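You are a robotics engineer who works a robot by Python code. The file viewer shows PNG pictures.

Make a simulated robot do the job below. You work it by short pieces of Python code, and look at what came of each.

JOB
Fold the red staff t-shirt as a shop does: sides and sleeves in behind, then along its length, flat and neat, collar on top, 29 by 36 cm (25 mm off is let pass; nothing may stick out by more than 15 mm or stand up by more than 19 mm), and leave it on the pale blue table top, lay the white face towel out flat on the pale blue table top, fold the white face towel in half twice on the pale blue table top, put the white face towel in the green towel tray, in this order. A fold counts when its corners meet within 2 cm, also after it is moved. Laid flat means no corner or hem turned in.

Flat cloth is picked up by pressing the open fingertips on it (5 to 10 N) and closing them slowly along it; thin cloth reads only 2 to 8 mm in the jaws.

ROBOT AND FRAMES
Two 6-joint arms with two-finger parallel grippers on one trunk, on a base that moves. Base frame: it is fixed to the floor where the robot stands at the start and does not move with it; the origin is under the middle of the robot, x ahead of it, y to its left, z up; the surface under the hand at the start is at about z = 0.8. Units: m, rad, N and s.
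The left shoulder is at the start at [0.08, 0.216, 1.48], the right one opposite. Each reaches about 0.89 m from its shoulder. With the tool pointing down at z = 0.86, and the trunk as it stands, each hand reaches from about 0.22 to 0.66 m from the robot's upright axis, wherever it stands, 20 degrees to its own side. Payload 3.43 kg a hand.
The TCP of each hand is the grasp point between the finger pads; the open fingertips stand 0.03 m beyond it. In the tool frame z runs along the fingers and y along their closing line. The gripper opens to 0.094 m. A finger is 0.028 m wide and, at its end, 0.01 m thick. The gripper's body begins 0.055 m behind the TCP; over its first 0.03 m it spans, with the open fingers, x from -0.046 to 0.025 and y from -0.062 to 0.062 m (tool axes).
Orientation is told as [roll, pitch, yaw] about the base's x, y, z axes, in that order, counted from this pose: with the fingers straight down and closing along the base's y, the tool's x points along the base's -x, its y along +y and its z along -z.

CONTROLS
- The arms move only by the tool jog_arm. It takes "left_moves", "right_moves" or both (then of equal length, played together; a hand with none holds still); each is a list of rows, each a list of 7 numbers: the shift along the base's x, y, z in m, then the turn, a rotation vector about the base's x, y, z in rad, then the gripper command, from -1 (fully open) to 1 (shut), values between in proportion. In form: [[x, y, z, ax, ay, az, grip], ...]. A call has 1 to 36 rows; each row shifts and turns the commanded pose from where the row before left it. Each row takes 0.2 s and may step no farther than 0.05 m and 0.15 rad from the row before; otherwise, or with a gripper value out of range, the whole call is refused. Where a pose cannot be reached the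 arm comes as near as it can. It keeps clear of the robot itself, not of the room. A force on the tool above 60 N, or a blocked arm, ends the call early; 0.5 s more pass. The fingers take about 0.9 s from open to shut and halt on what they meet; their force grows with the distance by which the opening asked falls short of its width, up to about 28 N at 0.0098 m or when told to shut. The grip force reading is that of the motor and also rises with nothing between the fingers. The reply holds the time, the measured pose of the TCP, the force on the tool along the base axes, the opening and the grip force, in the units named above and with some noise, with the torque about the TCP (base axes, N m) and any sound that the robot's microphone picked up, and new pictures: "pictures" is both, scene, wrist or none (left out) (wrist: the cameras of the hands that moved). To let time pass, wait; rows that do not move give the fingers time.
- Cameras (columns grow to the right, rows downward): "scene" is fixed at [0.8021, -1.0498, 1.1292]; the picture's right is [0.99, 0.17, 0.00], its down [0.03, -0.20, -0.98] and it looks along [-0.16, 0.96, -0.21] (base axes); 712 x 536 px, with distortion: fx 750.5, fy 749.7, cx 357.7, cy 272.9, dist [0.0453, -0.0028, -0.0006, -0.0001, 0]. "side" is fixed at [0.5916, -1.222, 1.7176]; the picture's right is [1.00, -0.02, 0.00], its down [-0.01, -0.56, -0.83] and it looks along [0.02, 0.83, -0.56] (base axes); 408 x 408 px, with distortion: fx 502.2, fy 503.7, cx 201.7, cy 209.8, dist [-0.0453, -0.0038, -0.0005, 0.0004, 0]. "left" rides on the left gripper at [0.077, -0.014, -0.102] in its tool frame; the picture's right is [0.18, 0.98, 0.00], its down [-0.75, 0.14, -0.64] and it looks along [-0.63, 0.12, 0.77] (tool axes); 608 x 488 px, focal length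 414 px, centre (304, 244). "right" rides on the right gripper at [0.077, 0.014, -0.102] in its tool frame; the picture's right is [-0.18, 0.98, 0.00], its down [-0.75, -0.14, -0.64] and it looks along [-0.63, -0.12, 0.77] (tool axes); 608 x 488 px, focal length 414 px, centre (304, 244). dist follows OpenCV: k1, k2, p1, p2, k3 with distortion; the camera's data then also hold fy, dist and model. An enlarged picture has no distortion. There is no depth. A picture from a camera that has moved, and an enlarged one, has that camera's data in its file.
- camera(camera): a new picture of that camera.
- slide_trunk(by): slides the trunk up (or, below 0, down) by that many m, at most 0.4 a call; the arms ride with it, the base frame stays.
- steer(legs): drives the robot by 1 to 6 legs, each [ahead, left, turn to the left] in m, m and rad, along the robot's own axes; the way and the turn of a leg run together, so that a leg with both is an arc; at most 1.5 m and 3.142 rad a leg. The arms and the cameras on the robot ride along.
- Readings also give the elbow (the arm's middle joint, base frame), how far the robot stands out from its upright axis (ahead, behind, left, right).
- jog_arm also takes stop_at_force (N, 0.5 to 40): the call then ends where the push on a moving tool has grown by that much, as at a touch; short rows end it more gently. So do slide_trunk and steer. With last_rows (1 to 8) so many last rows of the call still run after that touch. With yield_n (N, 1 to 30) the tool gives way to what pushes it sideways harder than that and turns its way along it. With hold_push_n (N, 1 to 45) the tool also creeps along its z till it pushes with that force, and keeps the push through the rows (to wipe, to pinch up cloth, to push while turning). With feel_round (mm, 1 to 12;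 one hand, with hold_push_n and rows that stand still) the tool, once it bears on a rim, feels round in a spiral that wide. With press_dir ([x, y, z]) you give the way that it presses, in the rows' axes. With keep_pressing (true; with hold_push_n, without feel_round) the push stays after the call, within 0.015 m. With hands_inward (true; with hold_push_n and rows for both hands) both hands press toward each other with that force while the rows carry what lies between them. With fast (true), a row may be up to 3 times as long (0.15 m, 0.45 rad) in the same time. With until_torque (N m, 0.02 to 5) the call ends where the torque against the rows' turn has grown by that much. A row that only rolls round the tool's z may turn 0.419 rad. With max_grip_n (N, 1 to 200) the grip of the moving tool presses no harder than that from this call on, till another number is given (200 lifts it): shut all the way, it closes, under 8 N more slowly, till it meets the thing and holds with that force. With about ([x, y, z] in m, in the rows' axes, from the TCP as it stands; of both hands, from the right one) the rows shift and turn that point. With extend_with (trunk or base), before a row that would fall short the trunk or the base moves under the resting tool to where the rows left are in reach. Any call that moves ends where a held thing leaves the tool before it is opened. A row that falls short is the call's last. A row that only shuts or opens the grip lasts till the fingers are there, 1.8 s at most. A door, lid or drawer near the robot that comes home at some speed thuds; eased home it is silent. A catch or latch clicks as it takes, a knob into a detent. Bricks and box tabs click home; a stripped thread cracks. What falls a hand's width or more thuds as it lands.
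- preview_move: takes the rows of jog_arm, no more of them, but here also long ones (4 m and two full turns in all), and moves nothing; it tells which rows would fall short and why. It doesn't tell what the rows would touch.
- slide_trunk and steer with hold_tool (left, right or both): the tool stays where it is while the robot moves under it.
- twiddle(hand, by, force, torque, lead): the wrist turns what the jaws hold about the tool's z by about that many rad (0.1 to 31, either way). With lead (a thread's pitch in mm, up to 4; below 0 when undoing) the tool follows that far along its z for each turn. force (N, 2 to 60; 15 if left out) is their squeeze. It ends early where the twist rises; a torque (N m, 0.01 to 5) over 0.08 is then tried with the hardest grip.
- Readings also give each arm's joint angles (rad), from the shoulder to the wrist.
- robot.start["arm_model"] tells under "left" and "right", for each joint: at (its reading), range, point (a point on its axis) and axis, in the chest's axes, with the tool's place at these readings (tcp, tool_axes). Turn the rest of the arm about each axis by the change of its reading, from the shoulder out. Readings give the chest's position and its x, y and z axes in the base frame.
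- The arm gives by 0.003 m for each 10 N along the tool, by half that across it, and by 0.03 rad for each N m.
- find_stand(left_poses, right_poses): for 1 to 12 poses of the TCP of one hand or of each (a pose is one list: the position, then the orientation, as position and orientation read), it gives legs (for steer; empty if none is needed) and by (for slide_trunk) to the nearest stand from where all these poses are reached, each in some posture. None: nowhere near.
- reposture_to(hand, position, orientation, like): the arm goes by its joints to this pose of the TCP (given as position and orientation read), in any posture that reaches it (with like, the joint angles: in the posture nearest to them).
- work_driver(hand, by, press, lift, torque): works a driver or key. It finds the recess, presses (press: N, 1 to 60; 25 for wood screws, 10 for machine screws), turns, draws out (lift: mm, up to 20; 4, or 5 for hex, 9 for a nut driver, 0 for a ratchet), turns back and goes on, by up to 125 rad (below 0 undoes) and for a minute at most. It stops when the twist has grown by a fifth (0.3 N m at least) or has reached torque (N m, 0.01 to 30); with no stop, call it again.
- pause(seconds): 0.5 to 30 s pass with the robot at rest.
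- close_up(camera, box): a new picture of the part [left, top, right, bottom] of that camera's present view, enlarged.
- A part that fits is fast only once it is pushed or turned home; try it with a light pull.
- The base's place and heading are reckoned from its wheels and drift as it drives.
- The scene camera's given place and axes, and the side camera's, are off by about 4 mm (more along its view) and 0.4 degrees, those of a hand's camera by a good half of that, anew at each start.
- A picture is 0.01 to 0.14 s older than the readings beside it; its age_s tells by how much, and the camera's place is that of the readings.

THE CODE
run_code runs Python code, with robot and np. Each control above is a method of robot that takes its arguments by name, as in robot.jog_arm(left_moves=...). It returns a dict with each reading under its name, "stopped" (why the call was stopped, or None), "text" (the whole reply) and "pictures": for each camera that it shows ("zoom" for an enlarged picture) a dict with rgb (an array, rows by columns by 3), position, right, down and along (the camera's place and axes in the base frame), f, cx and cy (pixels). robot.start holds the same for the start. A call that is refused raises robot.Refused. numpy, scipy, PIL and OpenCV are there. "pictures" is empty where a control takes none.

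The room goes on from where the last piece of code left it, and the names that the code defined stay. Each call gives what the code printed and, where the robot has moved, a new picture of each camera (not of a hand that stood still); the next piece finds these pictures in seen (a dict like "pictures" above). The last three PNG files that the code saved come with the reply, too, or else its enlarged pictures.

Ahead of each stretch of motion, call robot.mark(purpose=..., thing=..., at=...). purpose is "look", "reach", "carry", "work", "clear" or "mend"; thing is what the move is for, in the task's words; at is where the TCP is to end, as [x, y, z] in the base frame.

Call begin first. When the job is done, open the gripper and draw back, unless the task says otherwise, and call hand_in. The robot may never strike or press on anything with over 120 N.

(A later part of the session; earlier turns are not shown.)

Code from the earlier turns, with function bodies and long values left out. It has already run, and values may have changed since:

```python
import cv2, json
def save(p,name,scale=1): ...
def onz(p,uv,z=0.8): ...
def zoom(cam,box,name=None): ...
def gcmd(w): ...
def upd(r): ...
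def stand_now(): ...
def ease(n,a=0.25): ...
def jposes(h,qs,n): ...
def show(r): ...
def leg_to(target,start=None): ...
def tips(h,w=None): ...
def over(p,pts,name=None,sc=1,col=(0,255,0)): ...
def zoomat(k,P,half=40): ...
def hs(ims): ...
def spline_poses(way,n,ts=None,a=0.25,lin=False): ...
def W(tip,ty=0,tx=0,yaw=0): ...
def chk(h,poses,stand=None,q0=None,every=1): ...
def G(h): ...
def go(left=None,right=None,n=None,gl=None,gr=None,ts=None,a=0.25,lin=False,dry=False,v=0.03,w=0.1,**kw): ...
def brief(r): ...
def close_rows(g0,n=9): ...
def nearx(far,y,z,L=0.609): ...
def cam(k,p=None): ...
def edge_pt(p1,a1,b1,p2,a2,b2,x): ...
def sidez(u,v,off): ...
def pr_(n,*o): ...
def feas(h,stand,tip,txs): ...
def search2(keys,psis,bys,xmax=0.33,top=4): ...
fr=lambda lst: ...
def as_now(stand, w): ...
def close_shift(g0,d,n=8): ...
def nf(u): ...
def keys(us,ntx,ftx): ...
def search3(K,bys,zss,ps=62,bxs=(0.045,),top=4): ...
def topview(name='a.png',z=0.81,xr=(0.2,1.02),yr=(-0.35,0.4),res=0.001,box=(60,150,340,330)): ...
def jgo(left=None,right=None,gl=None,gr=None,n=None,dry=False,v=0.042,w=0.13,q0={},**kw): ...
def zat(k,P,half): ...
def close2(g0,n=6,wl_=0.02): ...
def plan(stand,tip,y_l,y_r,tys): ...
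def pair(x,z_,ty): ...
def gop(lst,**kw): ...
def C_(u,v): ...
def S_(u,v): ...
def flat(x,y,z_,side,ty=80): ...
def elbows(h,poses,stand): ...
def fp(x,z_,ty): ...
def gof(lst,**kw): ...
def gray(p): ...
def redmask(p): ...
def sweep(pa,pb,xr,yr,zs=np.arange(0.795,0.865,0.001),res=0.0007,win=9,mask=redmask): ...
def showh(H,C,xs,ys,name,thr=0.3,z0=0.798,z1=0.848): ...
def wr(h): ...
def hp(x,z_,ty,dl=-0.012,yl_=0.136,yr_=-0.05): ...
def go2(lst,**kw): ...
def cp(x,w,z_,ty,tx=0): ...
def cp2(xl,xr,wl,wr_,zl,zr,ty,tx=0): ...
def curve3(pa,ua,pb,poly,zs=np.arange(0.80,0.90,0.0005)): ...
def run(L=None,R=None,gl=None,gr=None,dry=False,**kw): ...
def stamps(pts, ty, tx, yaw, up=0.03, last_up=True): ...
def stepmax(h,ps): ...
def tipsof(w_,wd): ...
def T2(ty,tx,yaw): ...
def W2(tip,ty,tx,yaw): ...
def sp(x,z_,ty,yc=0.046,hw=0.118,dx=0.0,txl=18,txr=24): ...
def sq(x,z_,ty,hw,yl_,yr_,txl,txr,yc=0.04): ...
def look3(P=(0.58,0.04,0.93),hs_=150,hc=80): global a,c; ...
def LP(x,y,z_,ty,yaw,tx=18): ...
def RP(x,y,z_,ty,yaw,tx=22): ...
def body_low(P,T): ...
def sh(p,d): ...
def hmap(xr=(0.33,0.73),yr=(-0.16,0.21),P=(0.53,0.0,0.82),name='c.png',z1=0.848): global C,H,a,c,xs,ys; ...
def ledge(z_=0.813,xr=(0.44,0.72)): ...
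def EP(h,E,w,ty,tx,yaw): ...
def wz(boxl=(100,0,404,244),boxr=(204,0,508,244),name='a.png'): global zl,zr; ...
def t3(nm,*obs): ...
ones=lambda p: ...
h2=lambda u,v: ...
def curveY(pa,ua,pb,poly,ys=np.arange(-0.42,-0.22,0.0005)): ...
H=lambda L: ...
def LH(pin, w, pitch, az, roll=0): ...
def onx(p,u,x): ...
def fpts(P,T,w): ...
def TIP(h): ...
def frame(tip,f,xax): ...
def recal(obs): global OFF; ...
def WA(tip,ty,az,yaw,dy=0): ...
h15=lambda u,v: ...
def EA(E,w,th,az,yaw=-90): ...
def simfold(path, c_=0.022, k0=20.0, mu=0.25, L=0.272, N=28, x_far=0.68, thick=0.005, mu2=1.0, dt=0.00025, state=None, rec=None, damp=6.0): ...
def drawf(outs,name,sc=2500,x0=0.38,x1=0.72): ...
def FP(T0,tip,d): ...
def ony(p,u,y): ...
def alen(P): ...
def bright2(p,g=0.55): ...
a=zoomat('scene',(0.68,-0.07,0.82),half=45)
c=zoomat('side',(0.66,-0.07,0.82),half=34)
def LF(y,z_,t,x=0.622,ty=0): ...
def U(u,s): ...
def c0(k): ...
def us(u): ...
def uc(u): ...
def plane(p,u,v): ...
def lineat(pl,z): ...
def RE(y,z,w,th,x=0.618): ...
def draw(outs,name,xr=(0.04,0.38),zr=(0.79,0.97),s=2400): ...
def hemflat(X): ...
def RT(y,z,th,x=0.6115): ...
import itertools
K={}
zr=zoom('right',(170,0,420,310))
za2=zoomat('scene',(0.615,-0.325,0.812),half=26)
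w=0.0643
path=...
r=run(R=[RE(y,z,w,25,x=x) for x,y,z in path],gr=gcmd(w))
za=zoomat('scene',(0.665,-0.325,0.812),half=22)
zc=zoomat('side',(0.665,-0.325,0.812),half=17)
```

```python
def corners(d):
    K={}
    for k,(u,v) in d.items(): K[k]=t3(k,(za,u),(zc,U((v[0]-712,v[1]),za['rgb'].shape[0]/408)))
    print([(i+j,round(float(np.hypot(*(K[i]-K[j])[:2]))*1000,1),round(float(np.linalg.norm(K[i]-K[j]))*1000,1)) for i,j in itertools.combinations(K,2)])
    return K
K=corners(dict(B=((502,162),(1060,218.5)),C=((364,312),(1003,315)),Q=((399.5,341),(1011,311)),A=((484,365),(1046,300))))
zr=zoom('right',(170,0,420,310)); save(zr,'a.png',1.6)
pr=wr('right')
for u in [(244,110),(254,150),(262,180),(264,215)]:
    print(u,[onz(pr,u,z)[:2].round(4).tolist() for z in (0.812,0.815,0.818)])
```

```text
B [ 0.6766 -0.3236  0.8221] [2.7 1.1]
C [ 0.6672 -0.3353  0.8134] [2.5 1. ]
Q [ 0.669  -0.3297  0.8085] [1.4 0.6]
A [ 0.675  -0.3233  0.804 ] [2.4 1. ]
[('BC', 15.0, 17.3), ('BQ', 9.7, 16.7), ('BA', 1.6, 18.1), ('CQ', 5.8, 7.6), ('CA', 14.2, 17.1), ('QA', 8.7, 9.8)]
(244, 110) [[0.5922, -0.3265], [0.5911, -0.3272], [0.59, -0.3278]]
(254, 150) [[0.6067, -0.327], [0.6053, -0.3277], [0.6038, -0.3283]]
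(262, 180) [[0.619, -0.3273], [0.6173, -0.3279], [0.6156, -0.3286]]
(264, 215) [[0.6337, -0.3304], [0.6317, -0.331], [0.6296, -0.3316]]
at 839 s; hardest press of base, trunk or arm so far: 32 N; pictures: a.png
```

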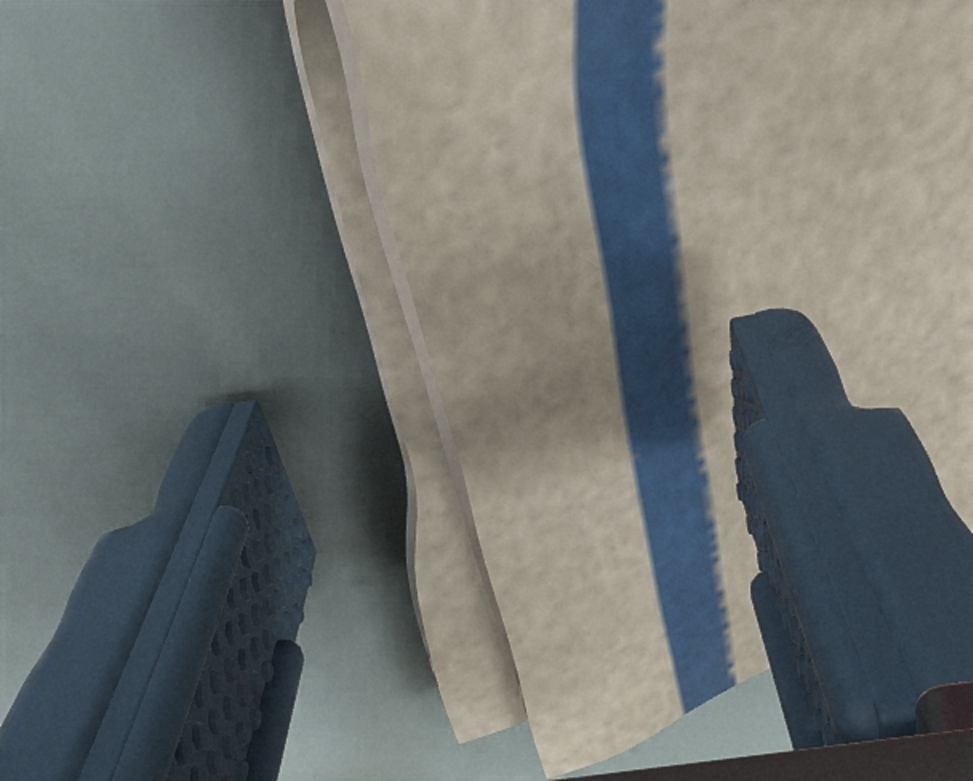

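```python
for X in (0.645,0.66):
    # near edge of the top stripe, seen by both fixed cameras
    pass
print('stripe edge by z',[(z,onz(a,(470,313),z)[:2].round(4).tolist(),onz(c,U((570,474),2),z)[:2].round(4).tolist()) for z in (0.820,0.823,0.826)])
r=upd(robot.pause(seconds=2.0))
robot.mark(purpose='reach',thing='white face towel',at=RE(-0.326,0.802,0.0643,21,x=0.62)[0].round(3).tolist())
w=0.0643
r=go(left=[LF(-0.215,0.858,35,x=0.619),LF(-0.231,0.842,35,x=0.619),LF(-0.232,0.822,35,x=0.619)],right=[RE(-0.339,0.8055,w,24,x=0.62),RE(-0.336,0.8045,w,22.5,x=0.62),RE(-0.334,0.8025,w,21.5,x=0.62)],ts=[0,0.4,0.65,1],n=10); brief(r)
look3((0.61,-0.27,0.82),60,40)
```

```text
stripe edge by z [(0.82, [0.642, -0.2915], [0.6485, -0.2924]), (0.823, [0.6435, -0.2986], [0.6484, -0.2955]), (0.826, [0.6451, -0.3058], [0.6482, -0.2985])]
t 843.2 stopped None chest [0.0888, -0.2137, 1.3752]
  left tip [ 0.6189 -0.2321  0.8225] ori [-0.611, 0.002, -0.005] F [3.1, 0.2, 3.2] w 0.0 gf 21.0
  right tip [ 0.6196 -0.305   0.8153] ori [0.37, -0.003, 0.002] F [1.9, -3.1, 3.0] w 0.0645 gf 0.0
at 843 s; hardest press of base, trunk or arm so far: 32 N; pictures: scene, right, left, side, a.png, b.png
```

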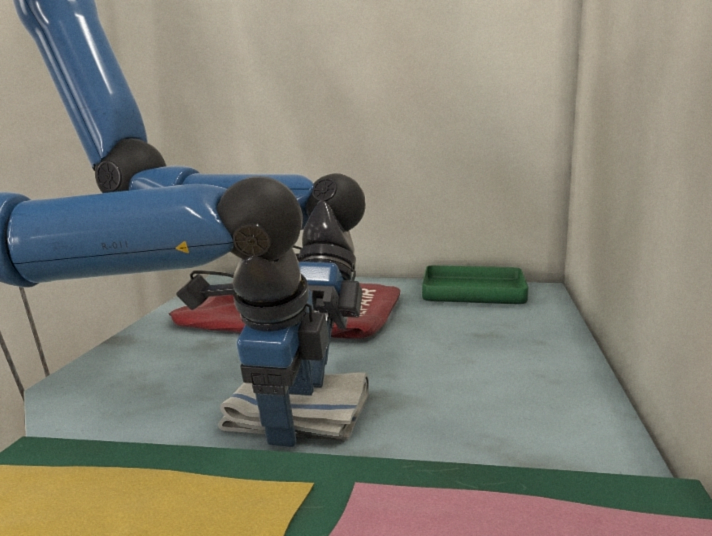

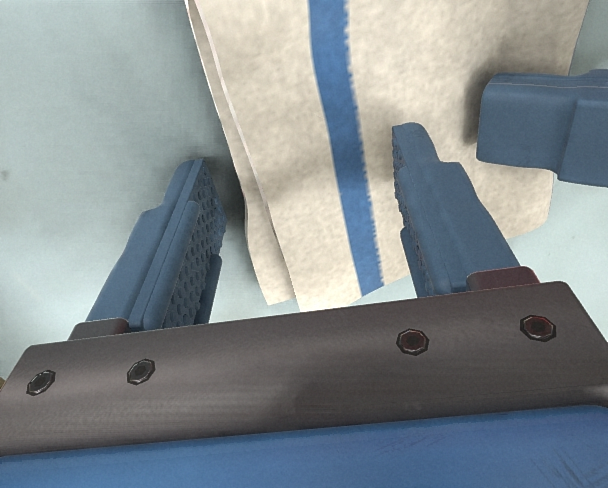

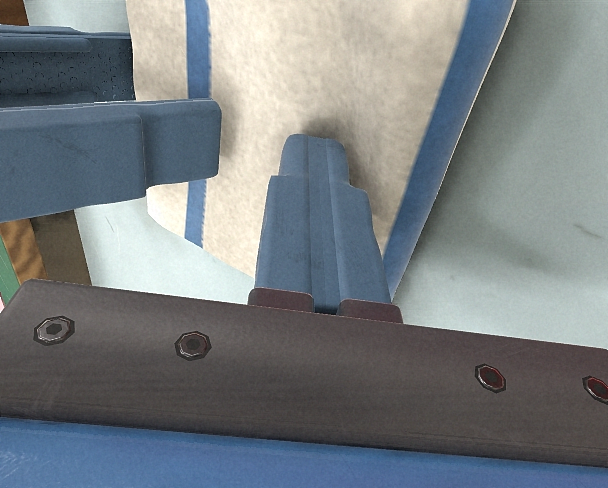

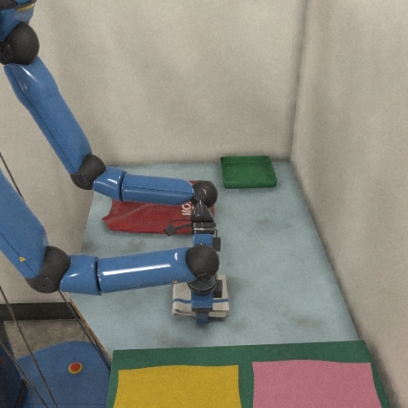

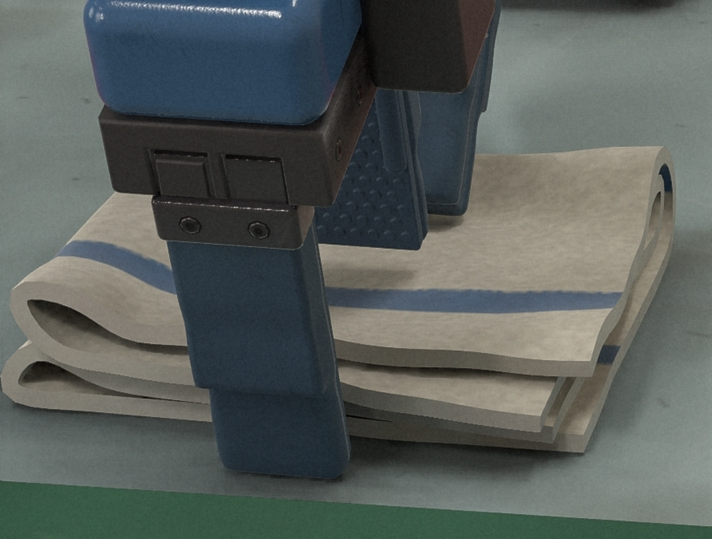

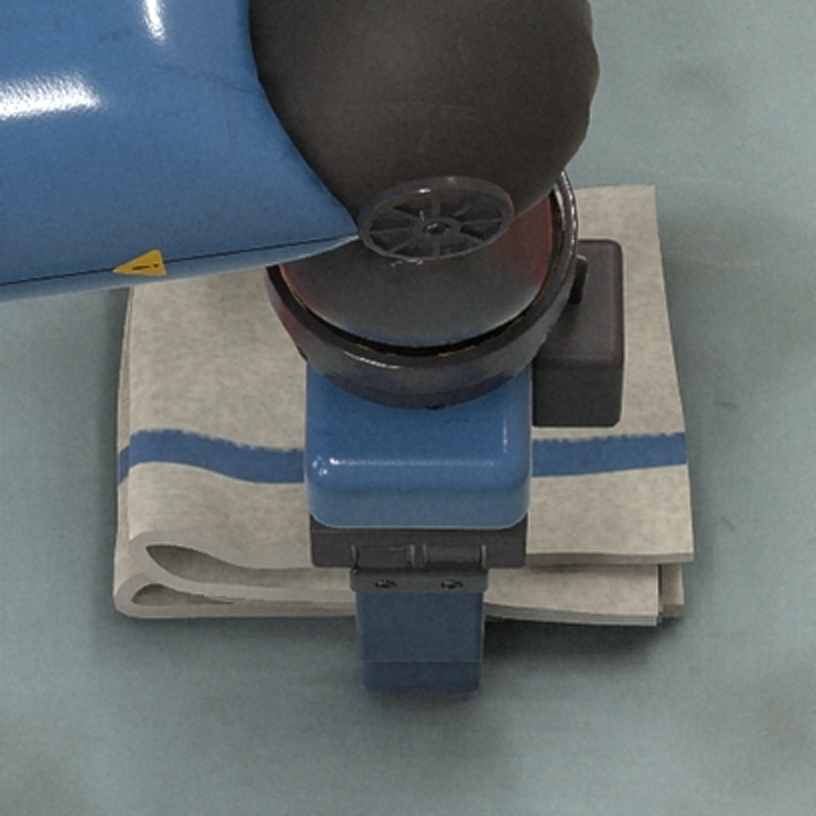

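```python
w=0.0645
r=go(left=[LF(-0.2312,0.8190,39,x=0.619),LF(-0.2305,0.8178,42,x=0.619)],right=[RE(-0.3285,0.8034,w,20.5,x=0.62),RE(-0.3262,0.8020,w,15,x=0.62)],ts=[0,0.55,1],n=7); brief(r)
look3((0.61,-0.29,0.82),48,36)
zr=zoom('right',(150,40,400,290)); save(zr,'c.png',1.6)
```

```text
t 844.8 stopped None chest [0.0881, -0.2141, 1.3752]
  left tip [ 0.6187 -0.2305  0.819 ] ori [-0.733, -0.002, 0.004] F [1.0, -0.7, 5.9] w 0.0 gf 21.7
  right tip [ 0.6193 -0.2952  0.8109] ori [0.264, -0.002, -0.007] F [-1.7, -2.5, 3.6] w 0.0643 gf 0.1
at 845 s; hardest press of base, trunk or arm so far: 32 N; pictures: scene, right, left, side, a.png, b.png, c.png
```

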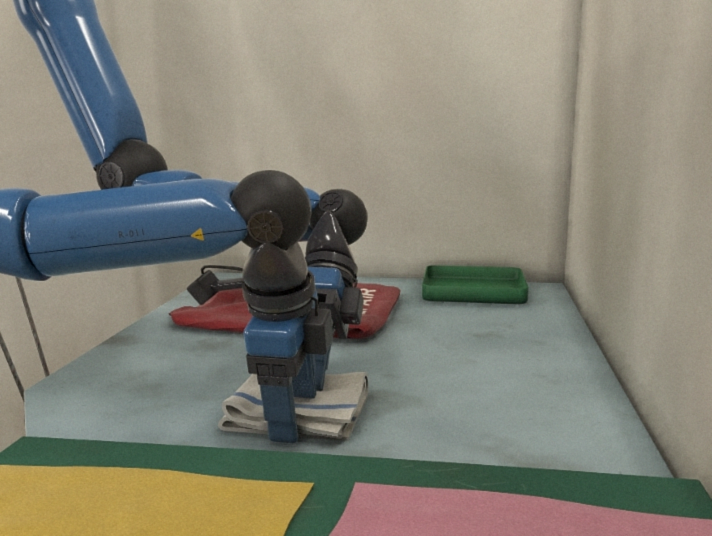

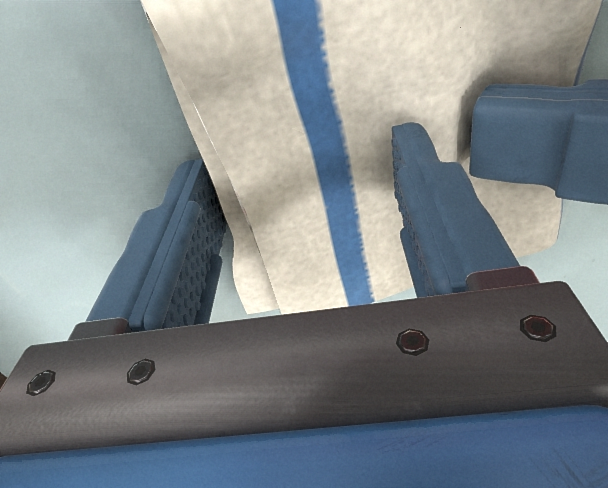

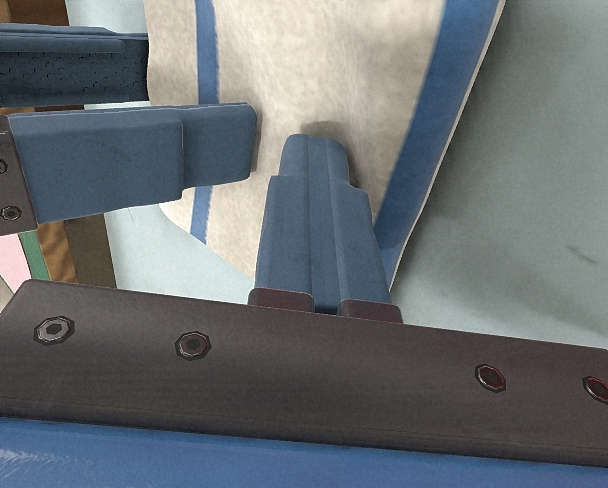

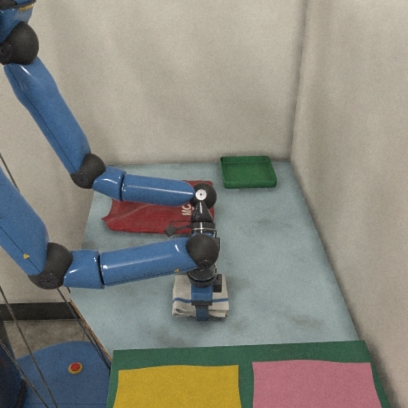

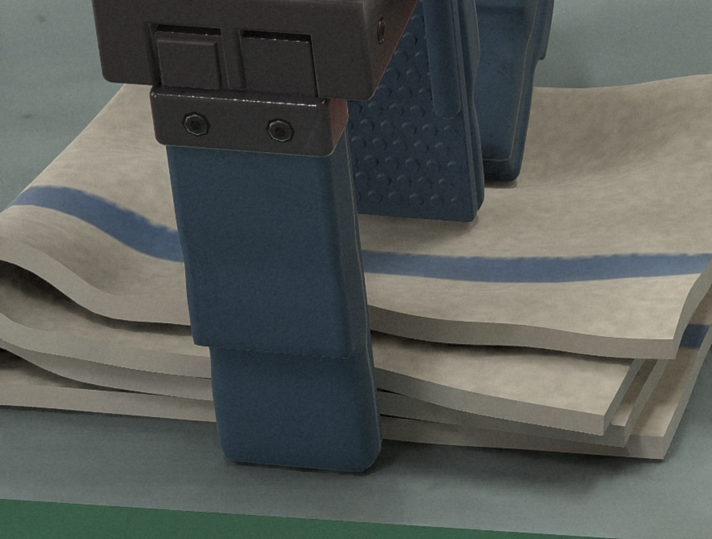

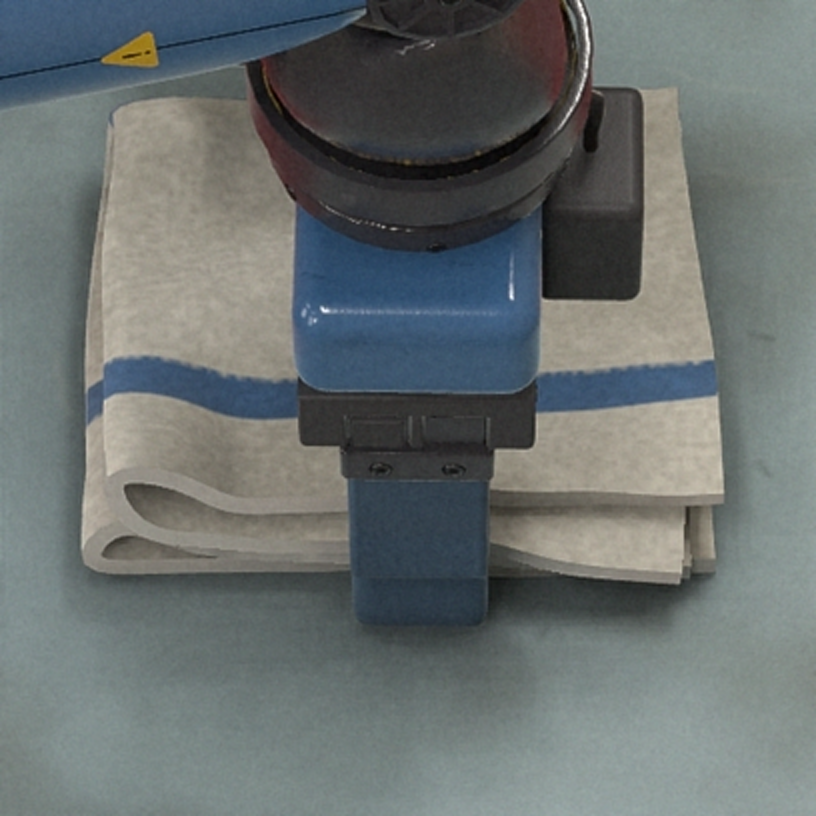

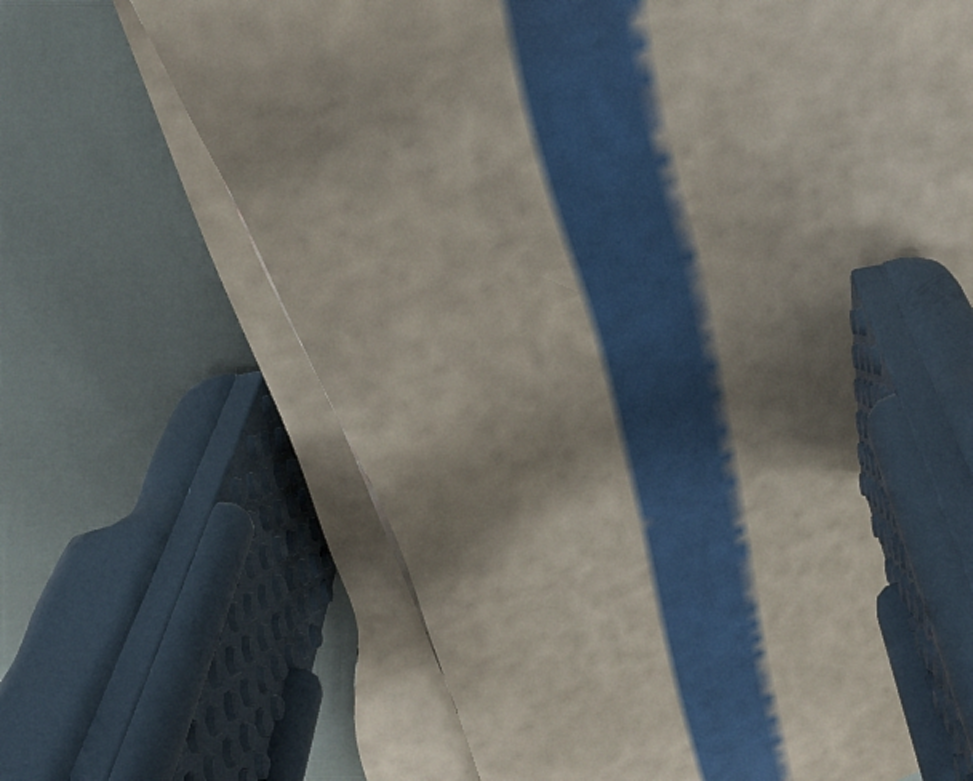

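```python
za=zoomat('scene',(0.625,-0.325,0.808),half=20); zc=zoomat('side',(0.612,-0.328,0.808),half=18)
pts=[q-np.array([0.008,0,0]) for q in tips('right')]
print(np.array(pts).round(4))
im=over(dict(za,rgb=bright2(za,0.6)),pts,sc=1.5); save(im,'a.png')
im=over(dict(zc,rgb=bright2(zc,0.6)),pts,sc=2.4); save(im,'b.png')
```

```text
[[ 0.6246 -0.3263  0.8026]
 [ 0.5976 -0.3261  0.8025]
 [ 0.6245 -0.336   0.8   ]
 [ 0.5976 -0.3358  0.7999]
 [ 0.625  -0.2642  0.8194]
 [ 0.598  -0.264   0.8193]
 [ 0.6251 -0.2546  0.822 ]
 [ 0.5981 -0.2544  0.8219]]
at 845 s; hardest press of base, trunk or arm so far: 32 N; pictures: a.png, b.png
```

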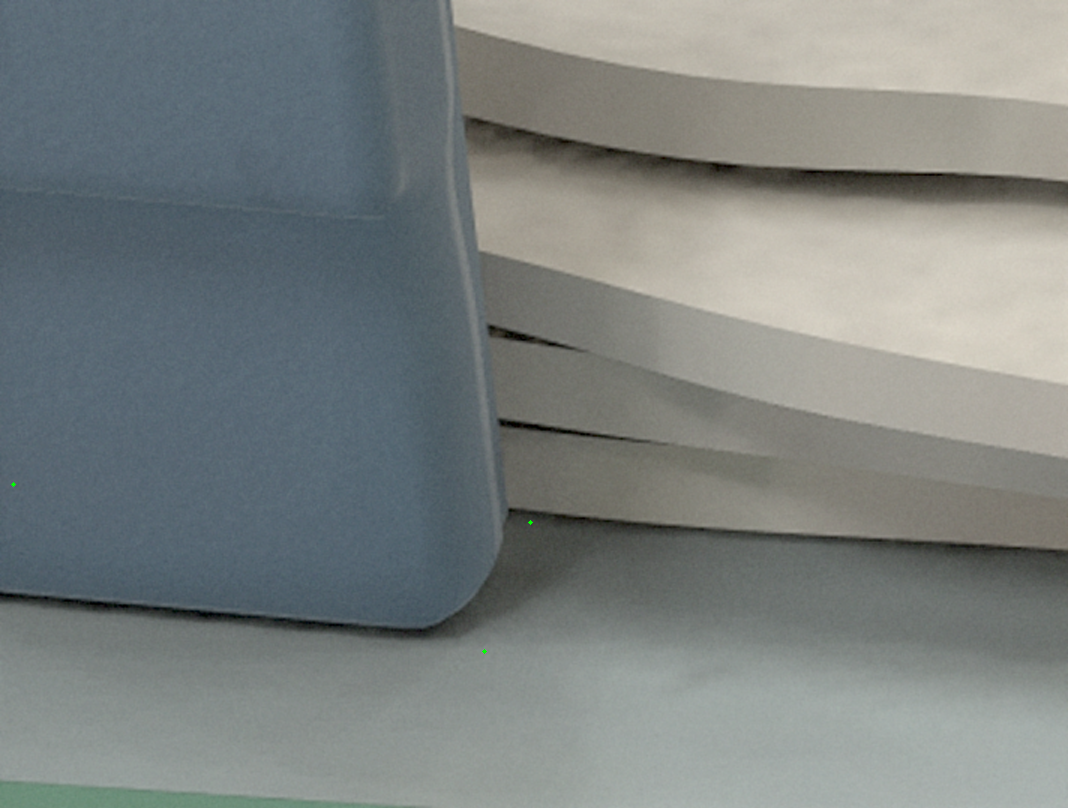

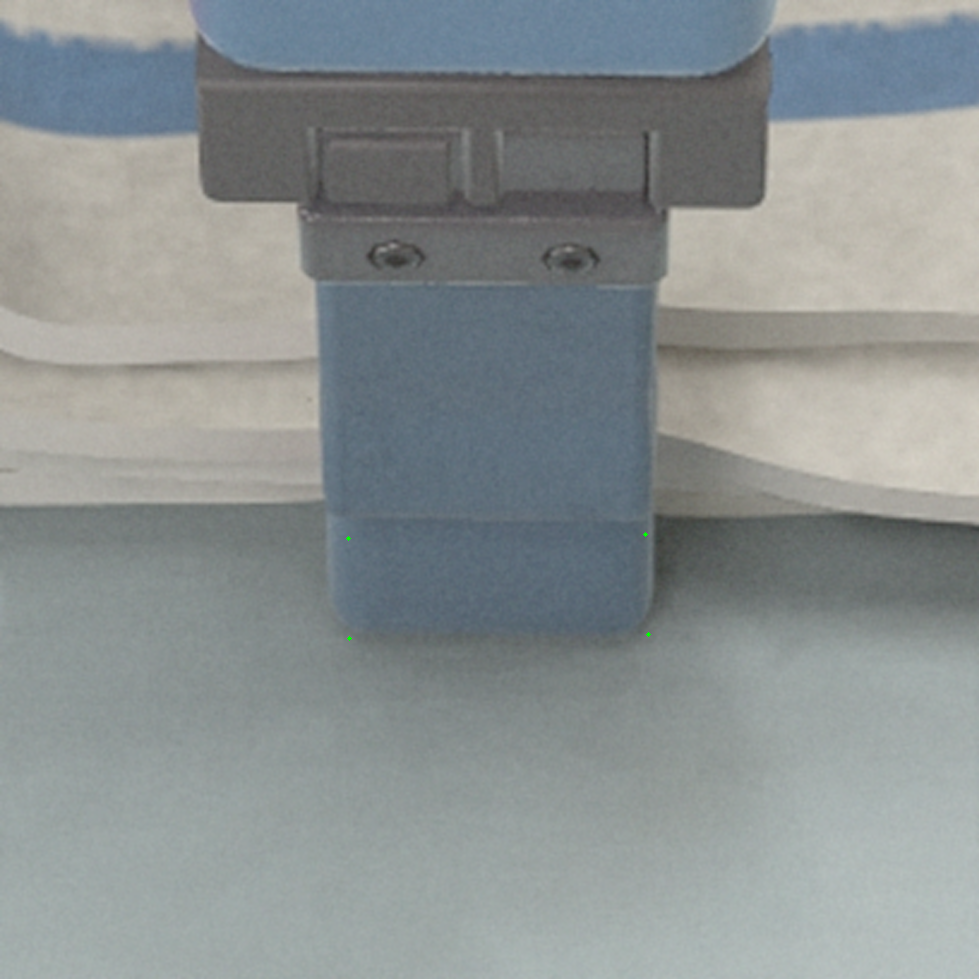

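```python
x=0.62
path=[(-0.3240,0.8018,0.0643,14.5),(-0.3218,0.8017,0.0643,14),(-0.3203,0.8017,0.0643,14),(-0.3195,0.8035,0.0643,14),(-0.3185,0.8062,0.0643,14),(-0.3172,0.8095,0.0643,14),(-0.3160,0.8130,0.0643,14),(-0.3148,0.8160,0.0643,14)]
r=run(R=[RE(y,z,w,th,x=x) for y,z,w,th in path],gr=gcmd(0.0643)); brief(r)
look3((0.61,-0.30,0.82),48,36)
zr=zoom('right',(150,40,400,290)); save(zr,'c.png',1.6)
```

```text
t 846.8 stopped None chest [0.0885, -0.2136, 1.3752]
  left tip [ 0.6188 -0.2302  0.819 ] ori [-0.735, -0.002, 0.004] F [1.4, -1.1, 5.9] w 0.0 gf 21.8
  right tip [ 0.6207 -0.2827  0.8224] ori [0.25, 0.002, 0.0] F [0.2, 0.5, -3.2] w 0.0643 gf 0.1
at 847 s; hardest press of base, trunk or arm so far: 32 N; pictures: scene, right, side, a.png, b.png, c.png
```

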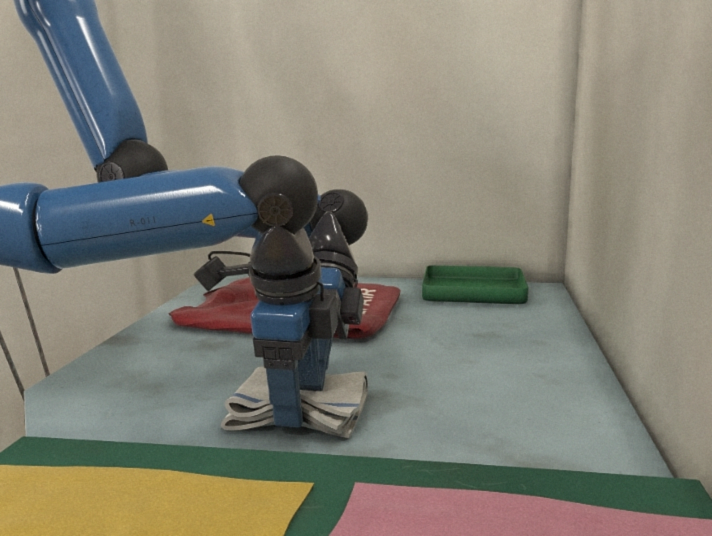

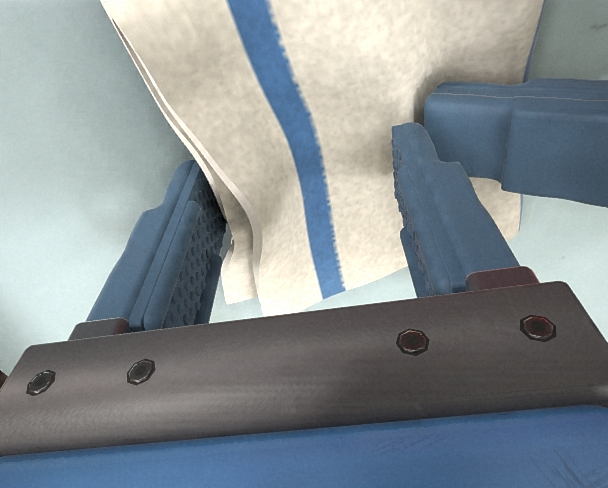

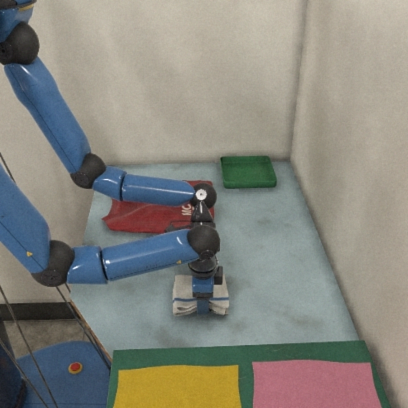

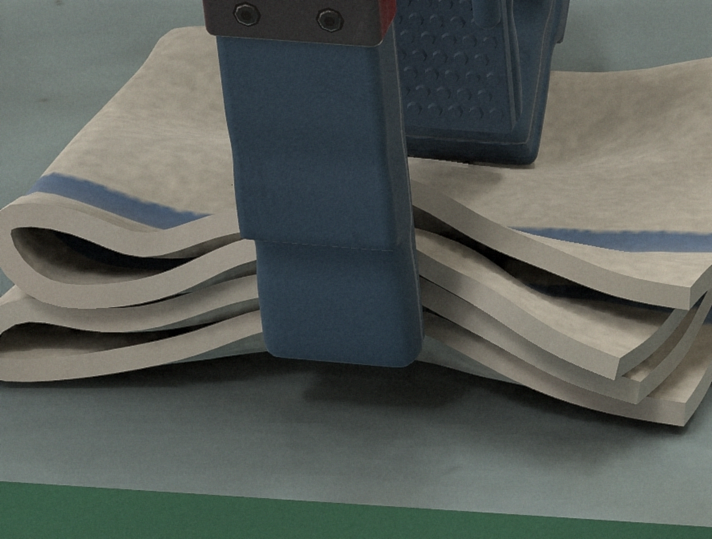

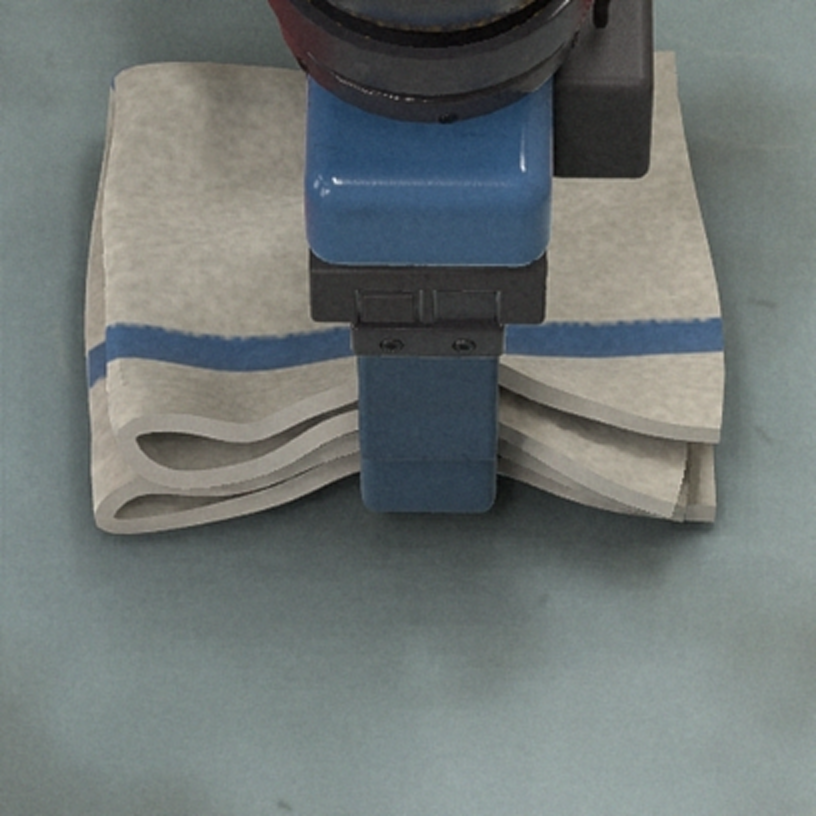

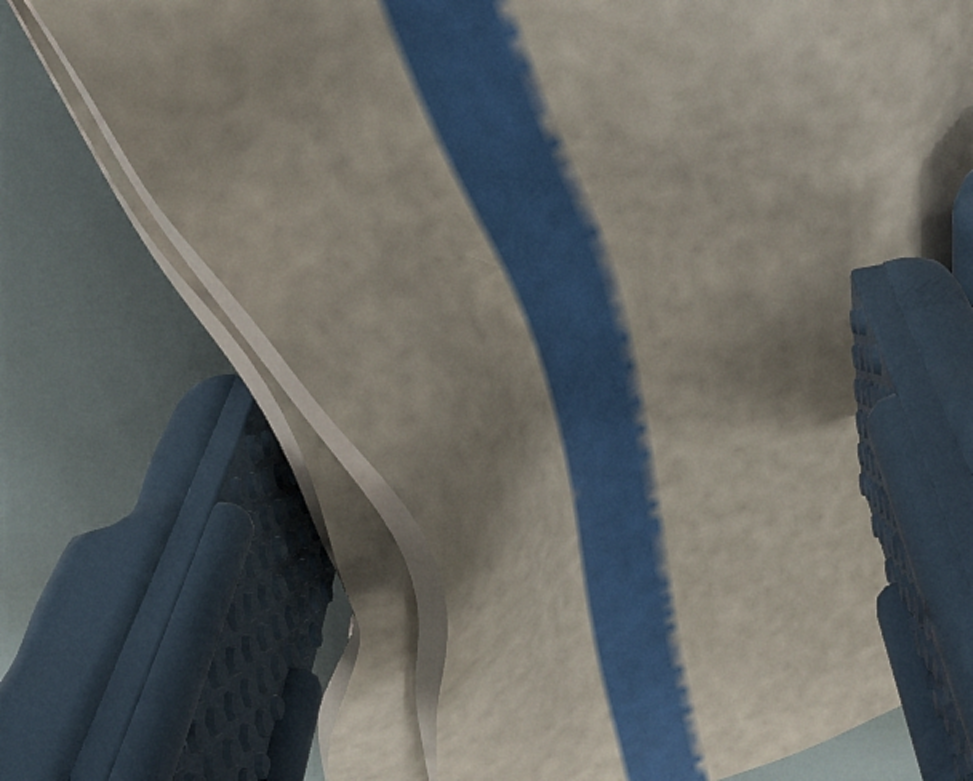

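```python
ws=[0.060,0.056,0.052,0.048,0.044,0.040,0.040,0.040]
wl=[0.0643,0.0625,0.059,0.055,0.051,0.047,0.043,0.0405]   # width that the hand's path assumes (lags the order)
ys=np.linspace(-0.3138,-0.3108,9)[1:]; zs=np.linspace(0.8145,0.8225,9)[1:]; ths=np.linspace(14.3,18,9)[1:]
r=run(R=[RE(y,z,w,th,x=0.6205) for y,z,w,th in zip(ys,zs,wl,ths)],gr=[gcmd(w) for w in ws]); brief(r)
look3((0.61,-0.30,0.82),48,36)
zr=zoom('right',(150,40,400,290)); save(zr,'c.png',1.6)
```

```text
t 848.7 stopped None chest [0.0885, -0.2136, 1.3752]
  left tip [ 0.6189 -0.2301  0.8188] ori [-0.735, -0.002, 0.004] F [0.8, -1.3, 6.1] w 0.0 gf 21.5
  right tip [ 0.6202 -0.291   0.8285] ori [0.314, -0.004, 0.0] F [1.2, 2.6, -0.9] w 0.0405 gf 0.1
at 849 s; hardest press of base, trunk or arm so far: 32 N; pictures: scene, right, side, a.png, b.png, c.png
```

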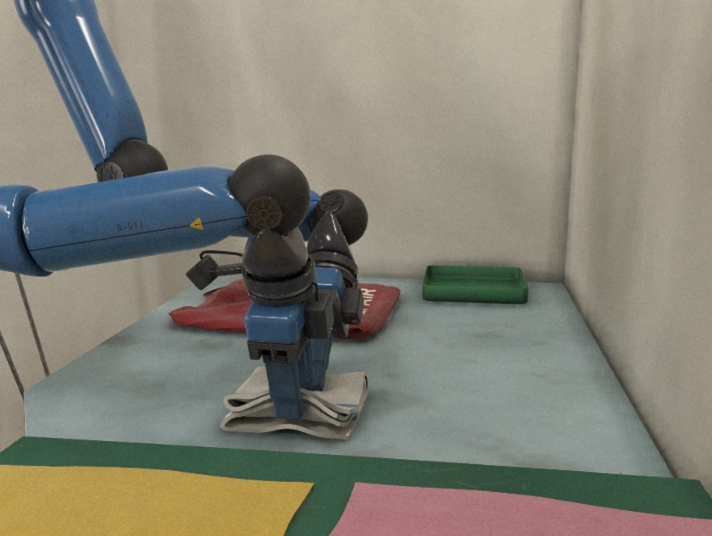

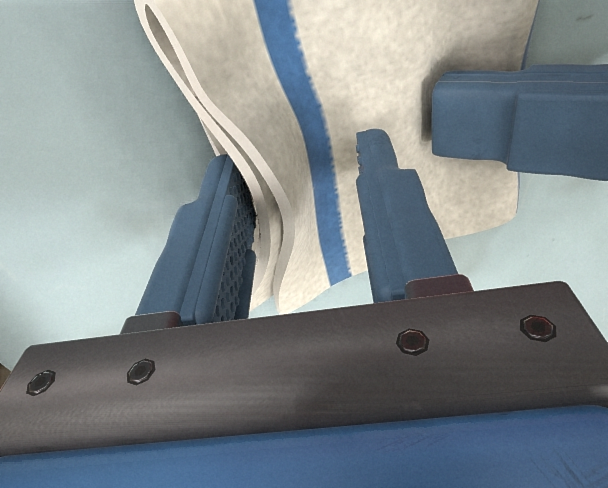

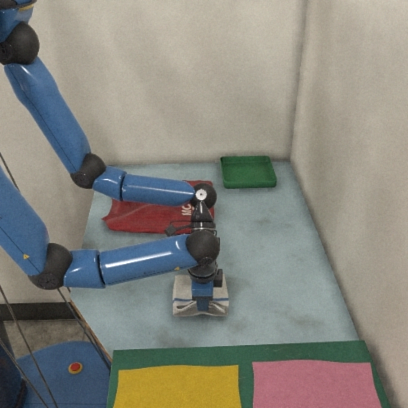

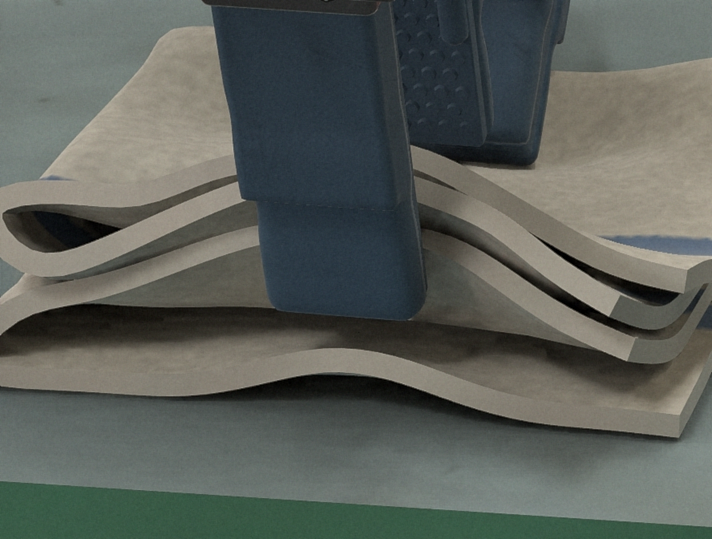

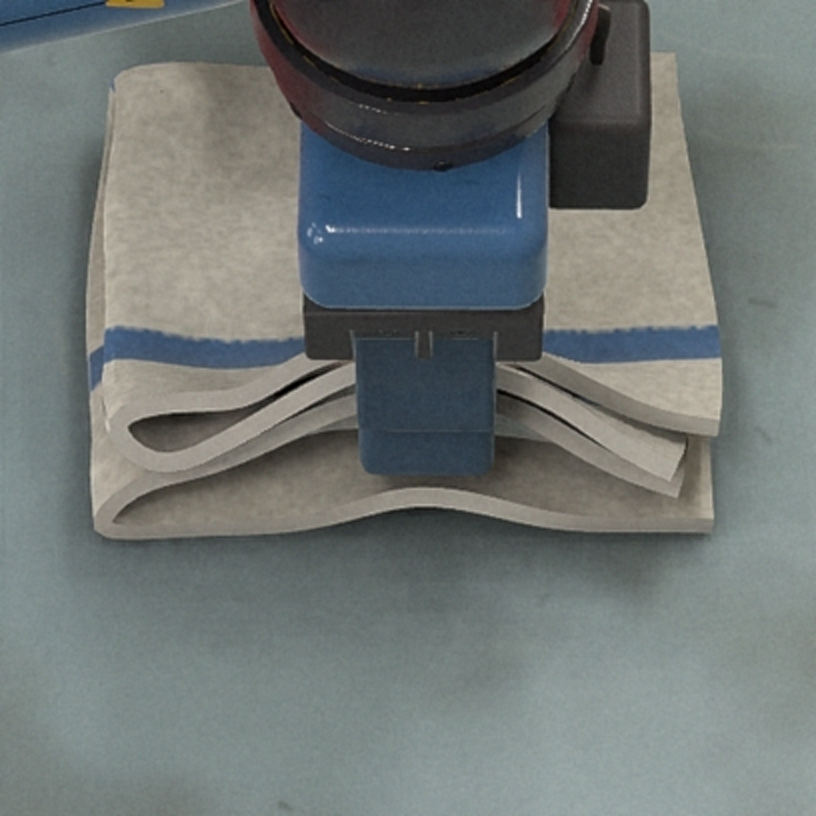

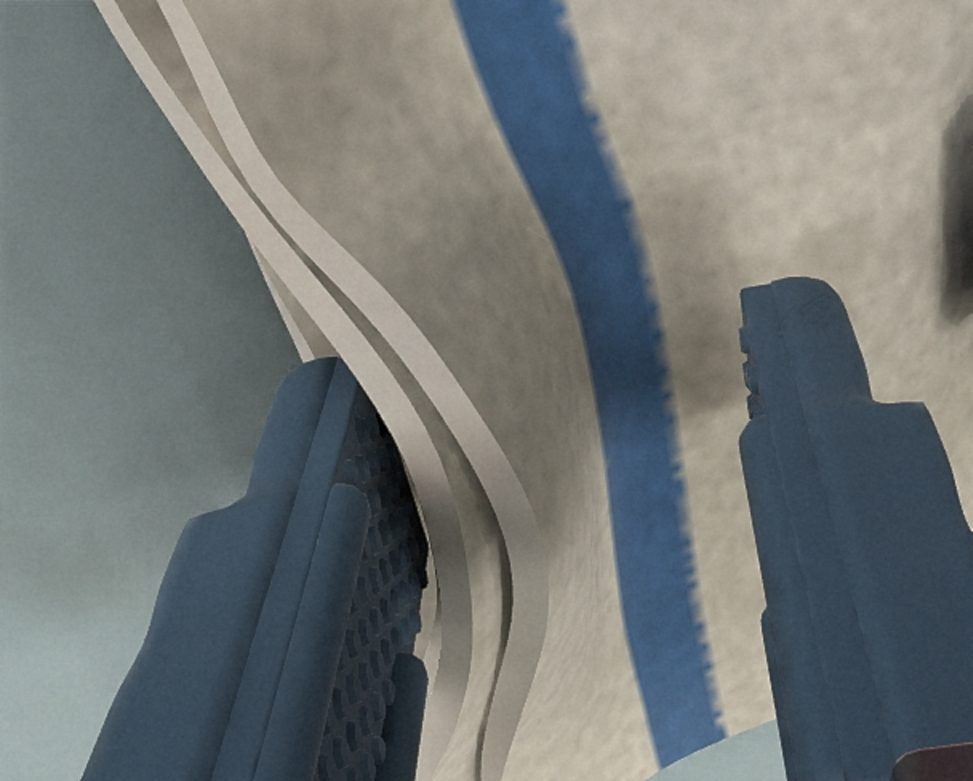

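```python
t3('A hump mid',(a,(338,362)),(c,U((420,498),2)))
t3('A hump under',(a,(338,374)),(c,U((420,506),2)))
t3('A flat',(a,(540,409)),(c,U((600,523),2)))
t3('Q at finger',(a,(425,241)),(c,U((497,400),2)))
za=zoomat('scene',(0.612,-0.318,0.812),half=26)
pts=[q-np.array([0.009,0,0]) for q in tips('right')]
print(np.array(pts).round(4)[:4])
save(over(dict(za,rgb=bright2(za,0.55)),pts,sc=1.5),'a.png')
```

```text
A hump mid [ 0.6104 -0.3182  0.8106] [1.9 0.8]
A hump under [ 0.6104 -0.3184  0.8083] [1.9 0.8]
A flat [ 0.6494 -0.3226  0.8063] [3.4 1.4]
Q at finger [ 0.6265 -0.3123  0.8333] [6.8 2.9]
[[ 0.6247 -0.3103  0.8224]
 [ 0.5977 -0.3103  0.8223]
 [ 0.6248 -0.3198  0.8193]
 [ 0.5978 -0.3198  0.8192]]
at 849 s; hardest press of base, trunk or arm so far: 32 N; pictures: a.png
```

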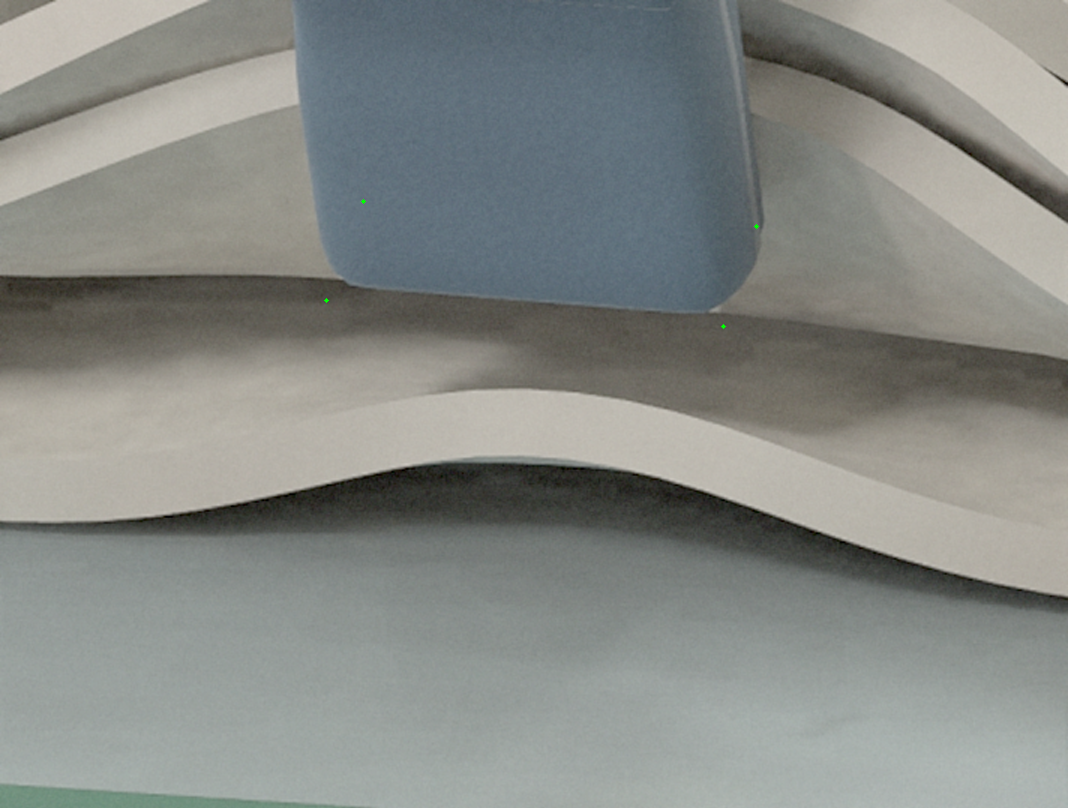

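```python
robot.mark(purpose='mend',thing='white face towel: catch the bottom hem that slipped off the pad',at=RE(-0.321,0.8034,0.05,19,x=0.6205)[0].round(3).tolist())
path=[(-0.3130,0.8215,0.0405,18.3),(-0.3175,0.8190,0.0435,18.6),(-0.3215,0.8148,0.047,19),(-0.3228,0.8098,0.050,19),(-0.3225,0.8055,0.050,19),(-0.3212,0.8032,0.050,19),(-0.3200,0.8030,0.050,19)]
r=run(R=[RE(y,z,w,th,x=0.6205) for y,z,w,th in path],gr=[gcmd(w) for w in (0.044,0.047,0.050,0.050,0.050,0.050,0.050)]); brief(r)
look3((0.61,-0.30,0.82),48,36)
zr=zoom('right',(150,40,400,290)); save(zr,'c.png',1.6)
```

```text
t 850.7 stopped None chest [0.0883, -0.2138, 1.3752]
  left tip [ 0.6188 -0.2302  0.8189] ori [-0.735, -0.002, 0.004] F [1.5, -1.0, 6.0] w 0.0 gf 21.8
  right tip [ 0.6206 -0.2976  0.8113] ori [0.326, 0.0, 0.0] F [0.6, -0.1, -0.4] w 0.0505 gf 0.0
at 851 s; hardest press of base, trunk or arm so far: 32 N; pictures: scene, right, side, a.png, b.png, c.png
```

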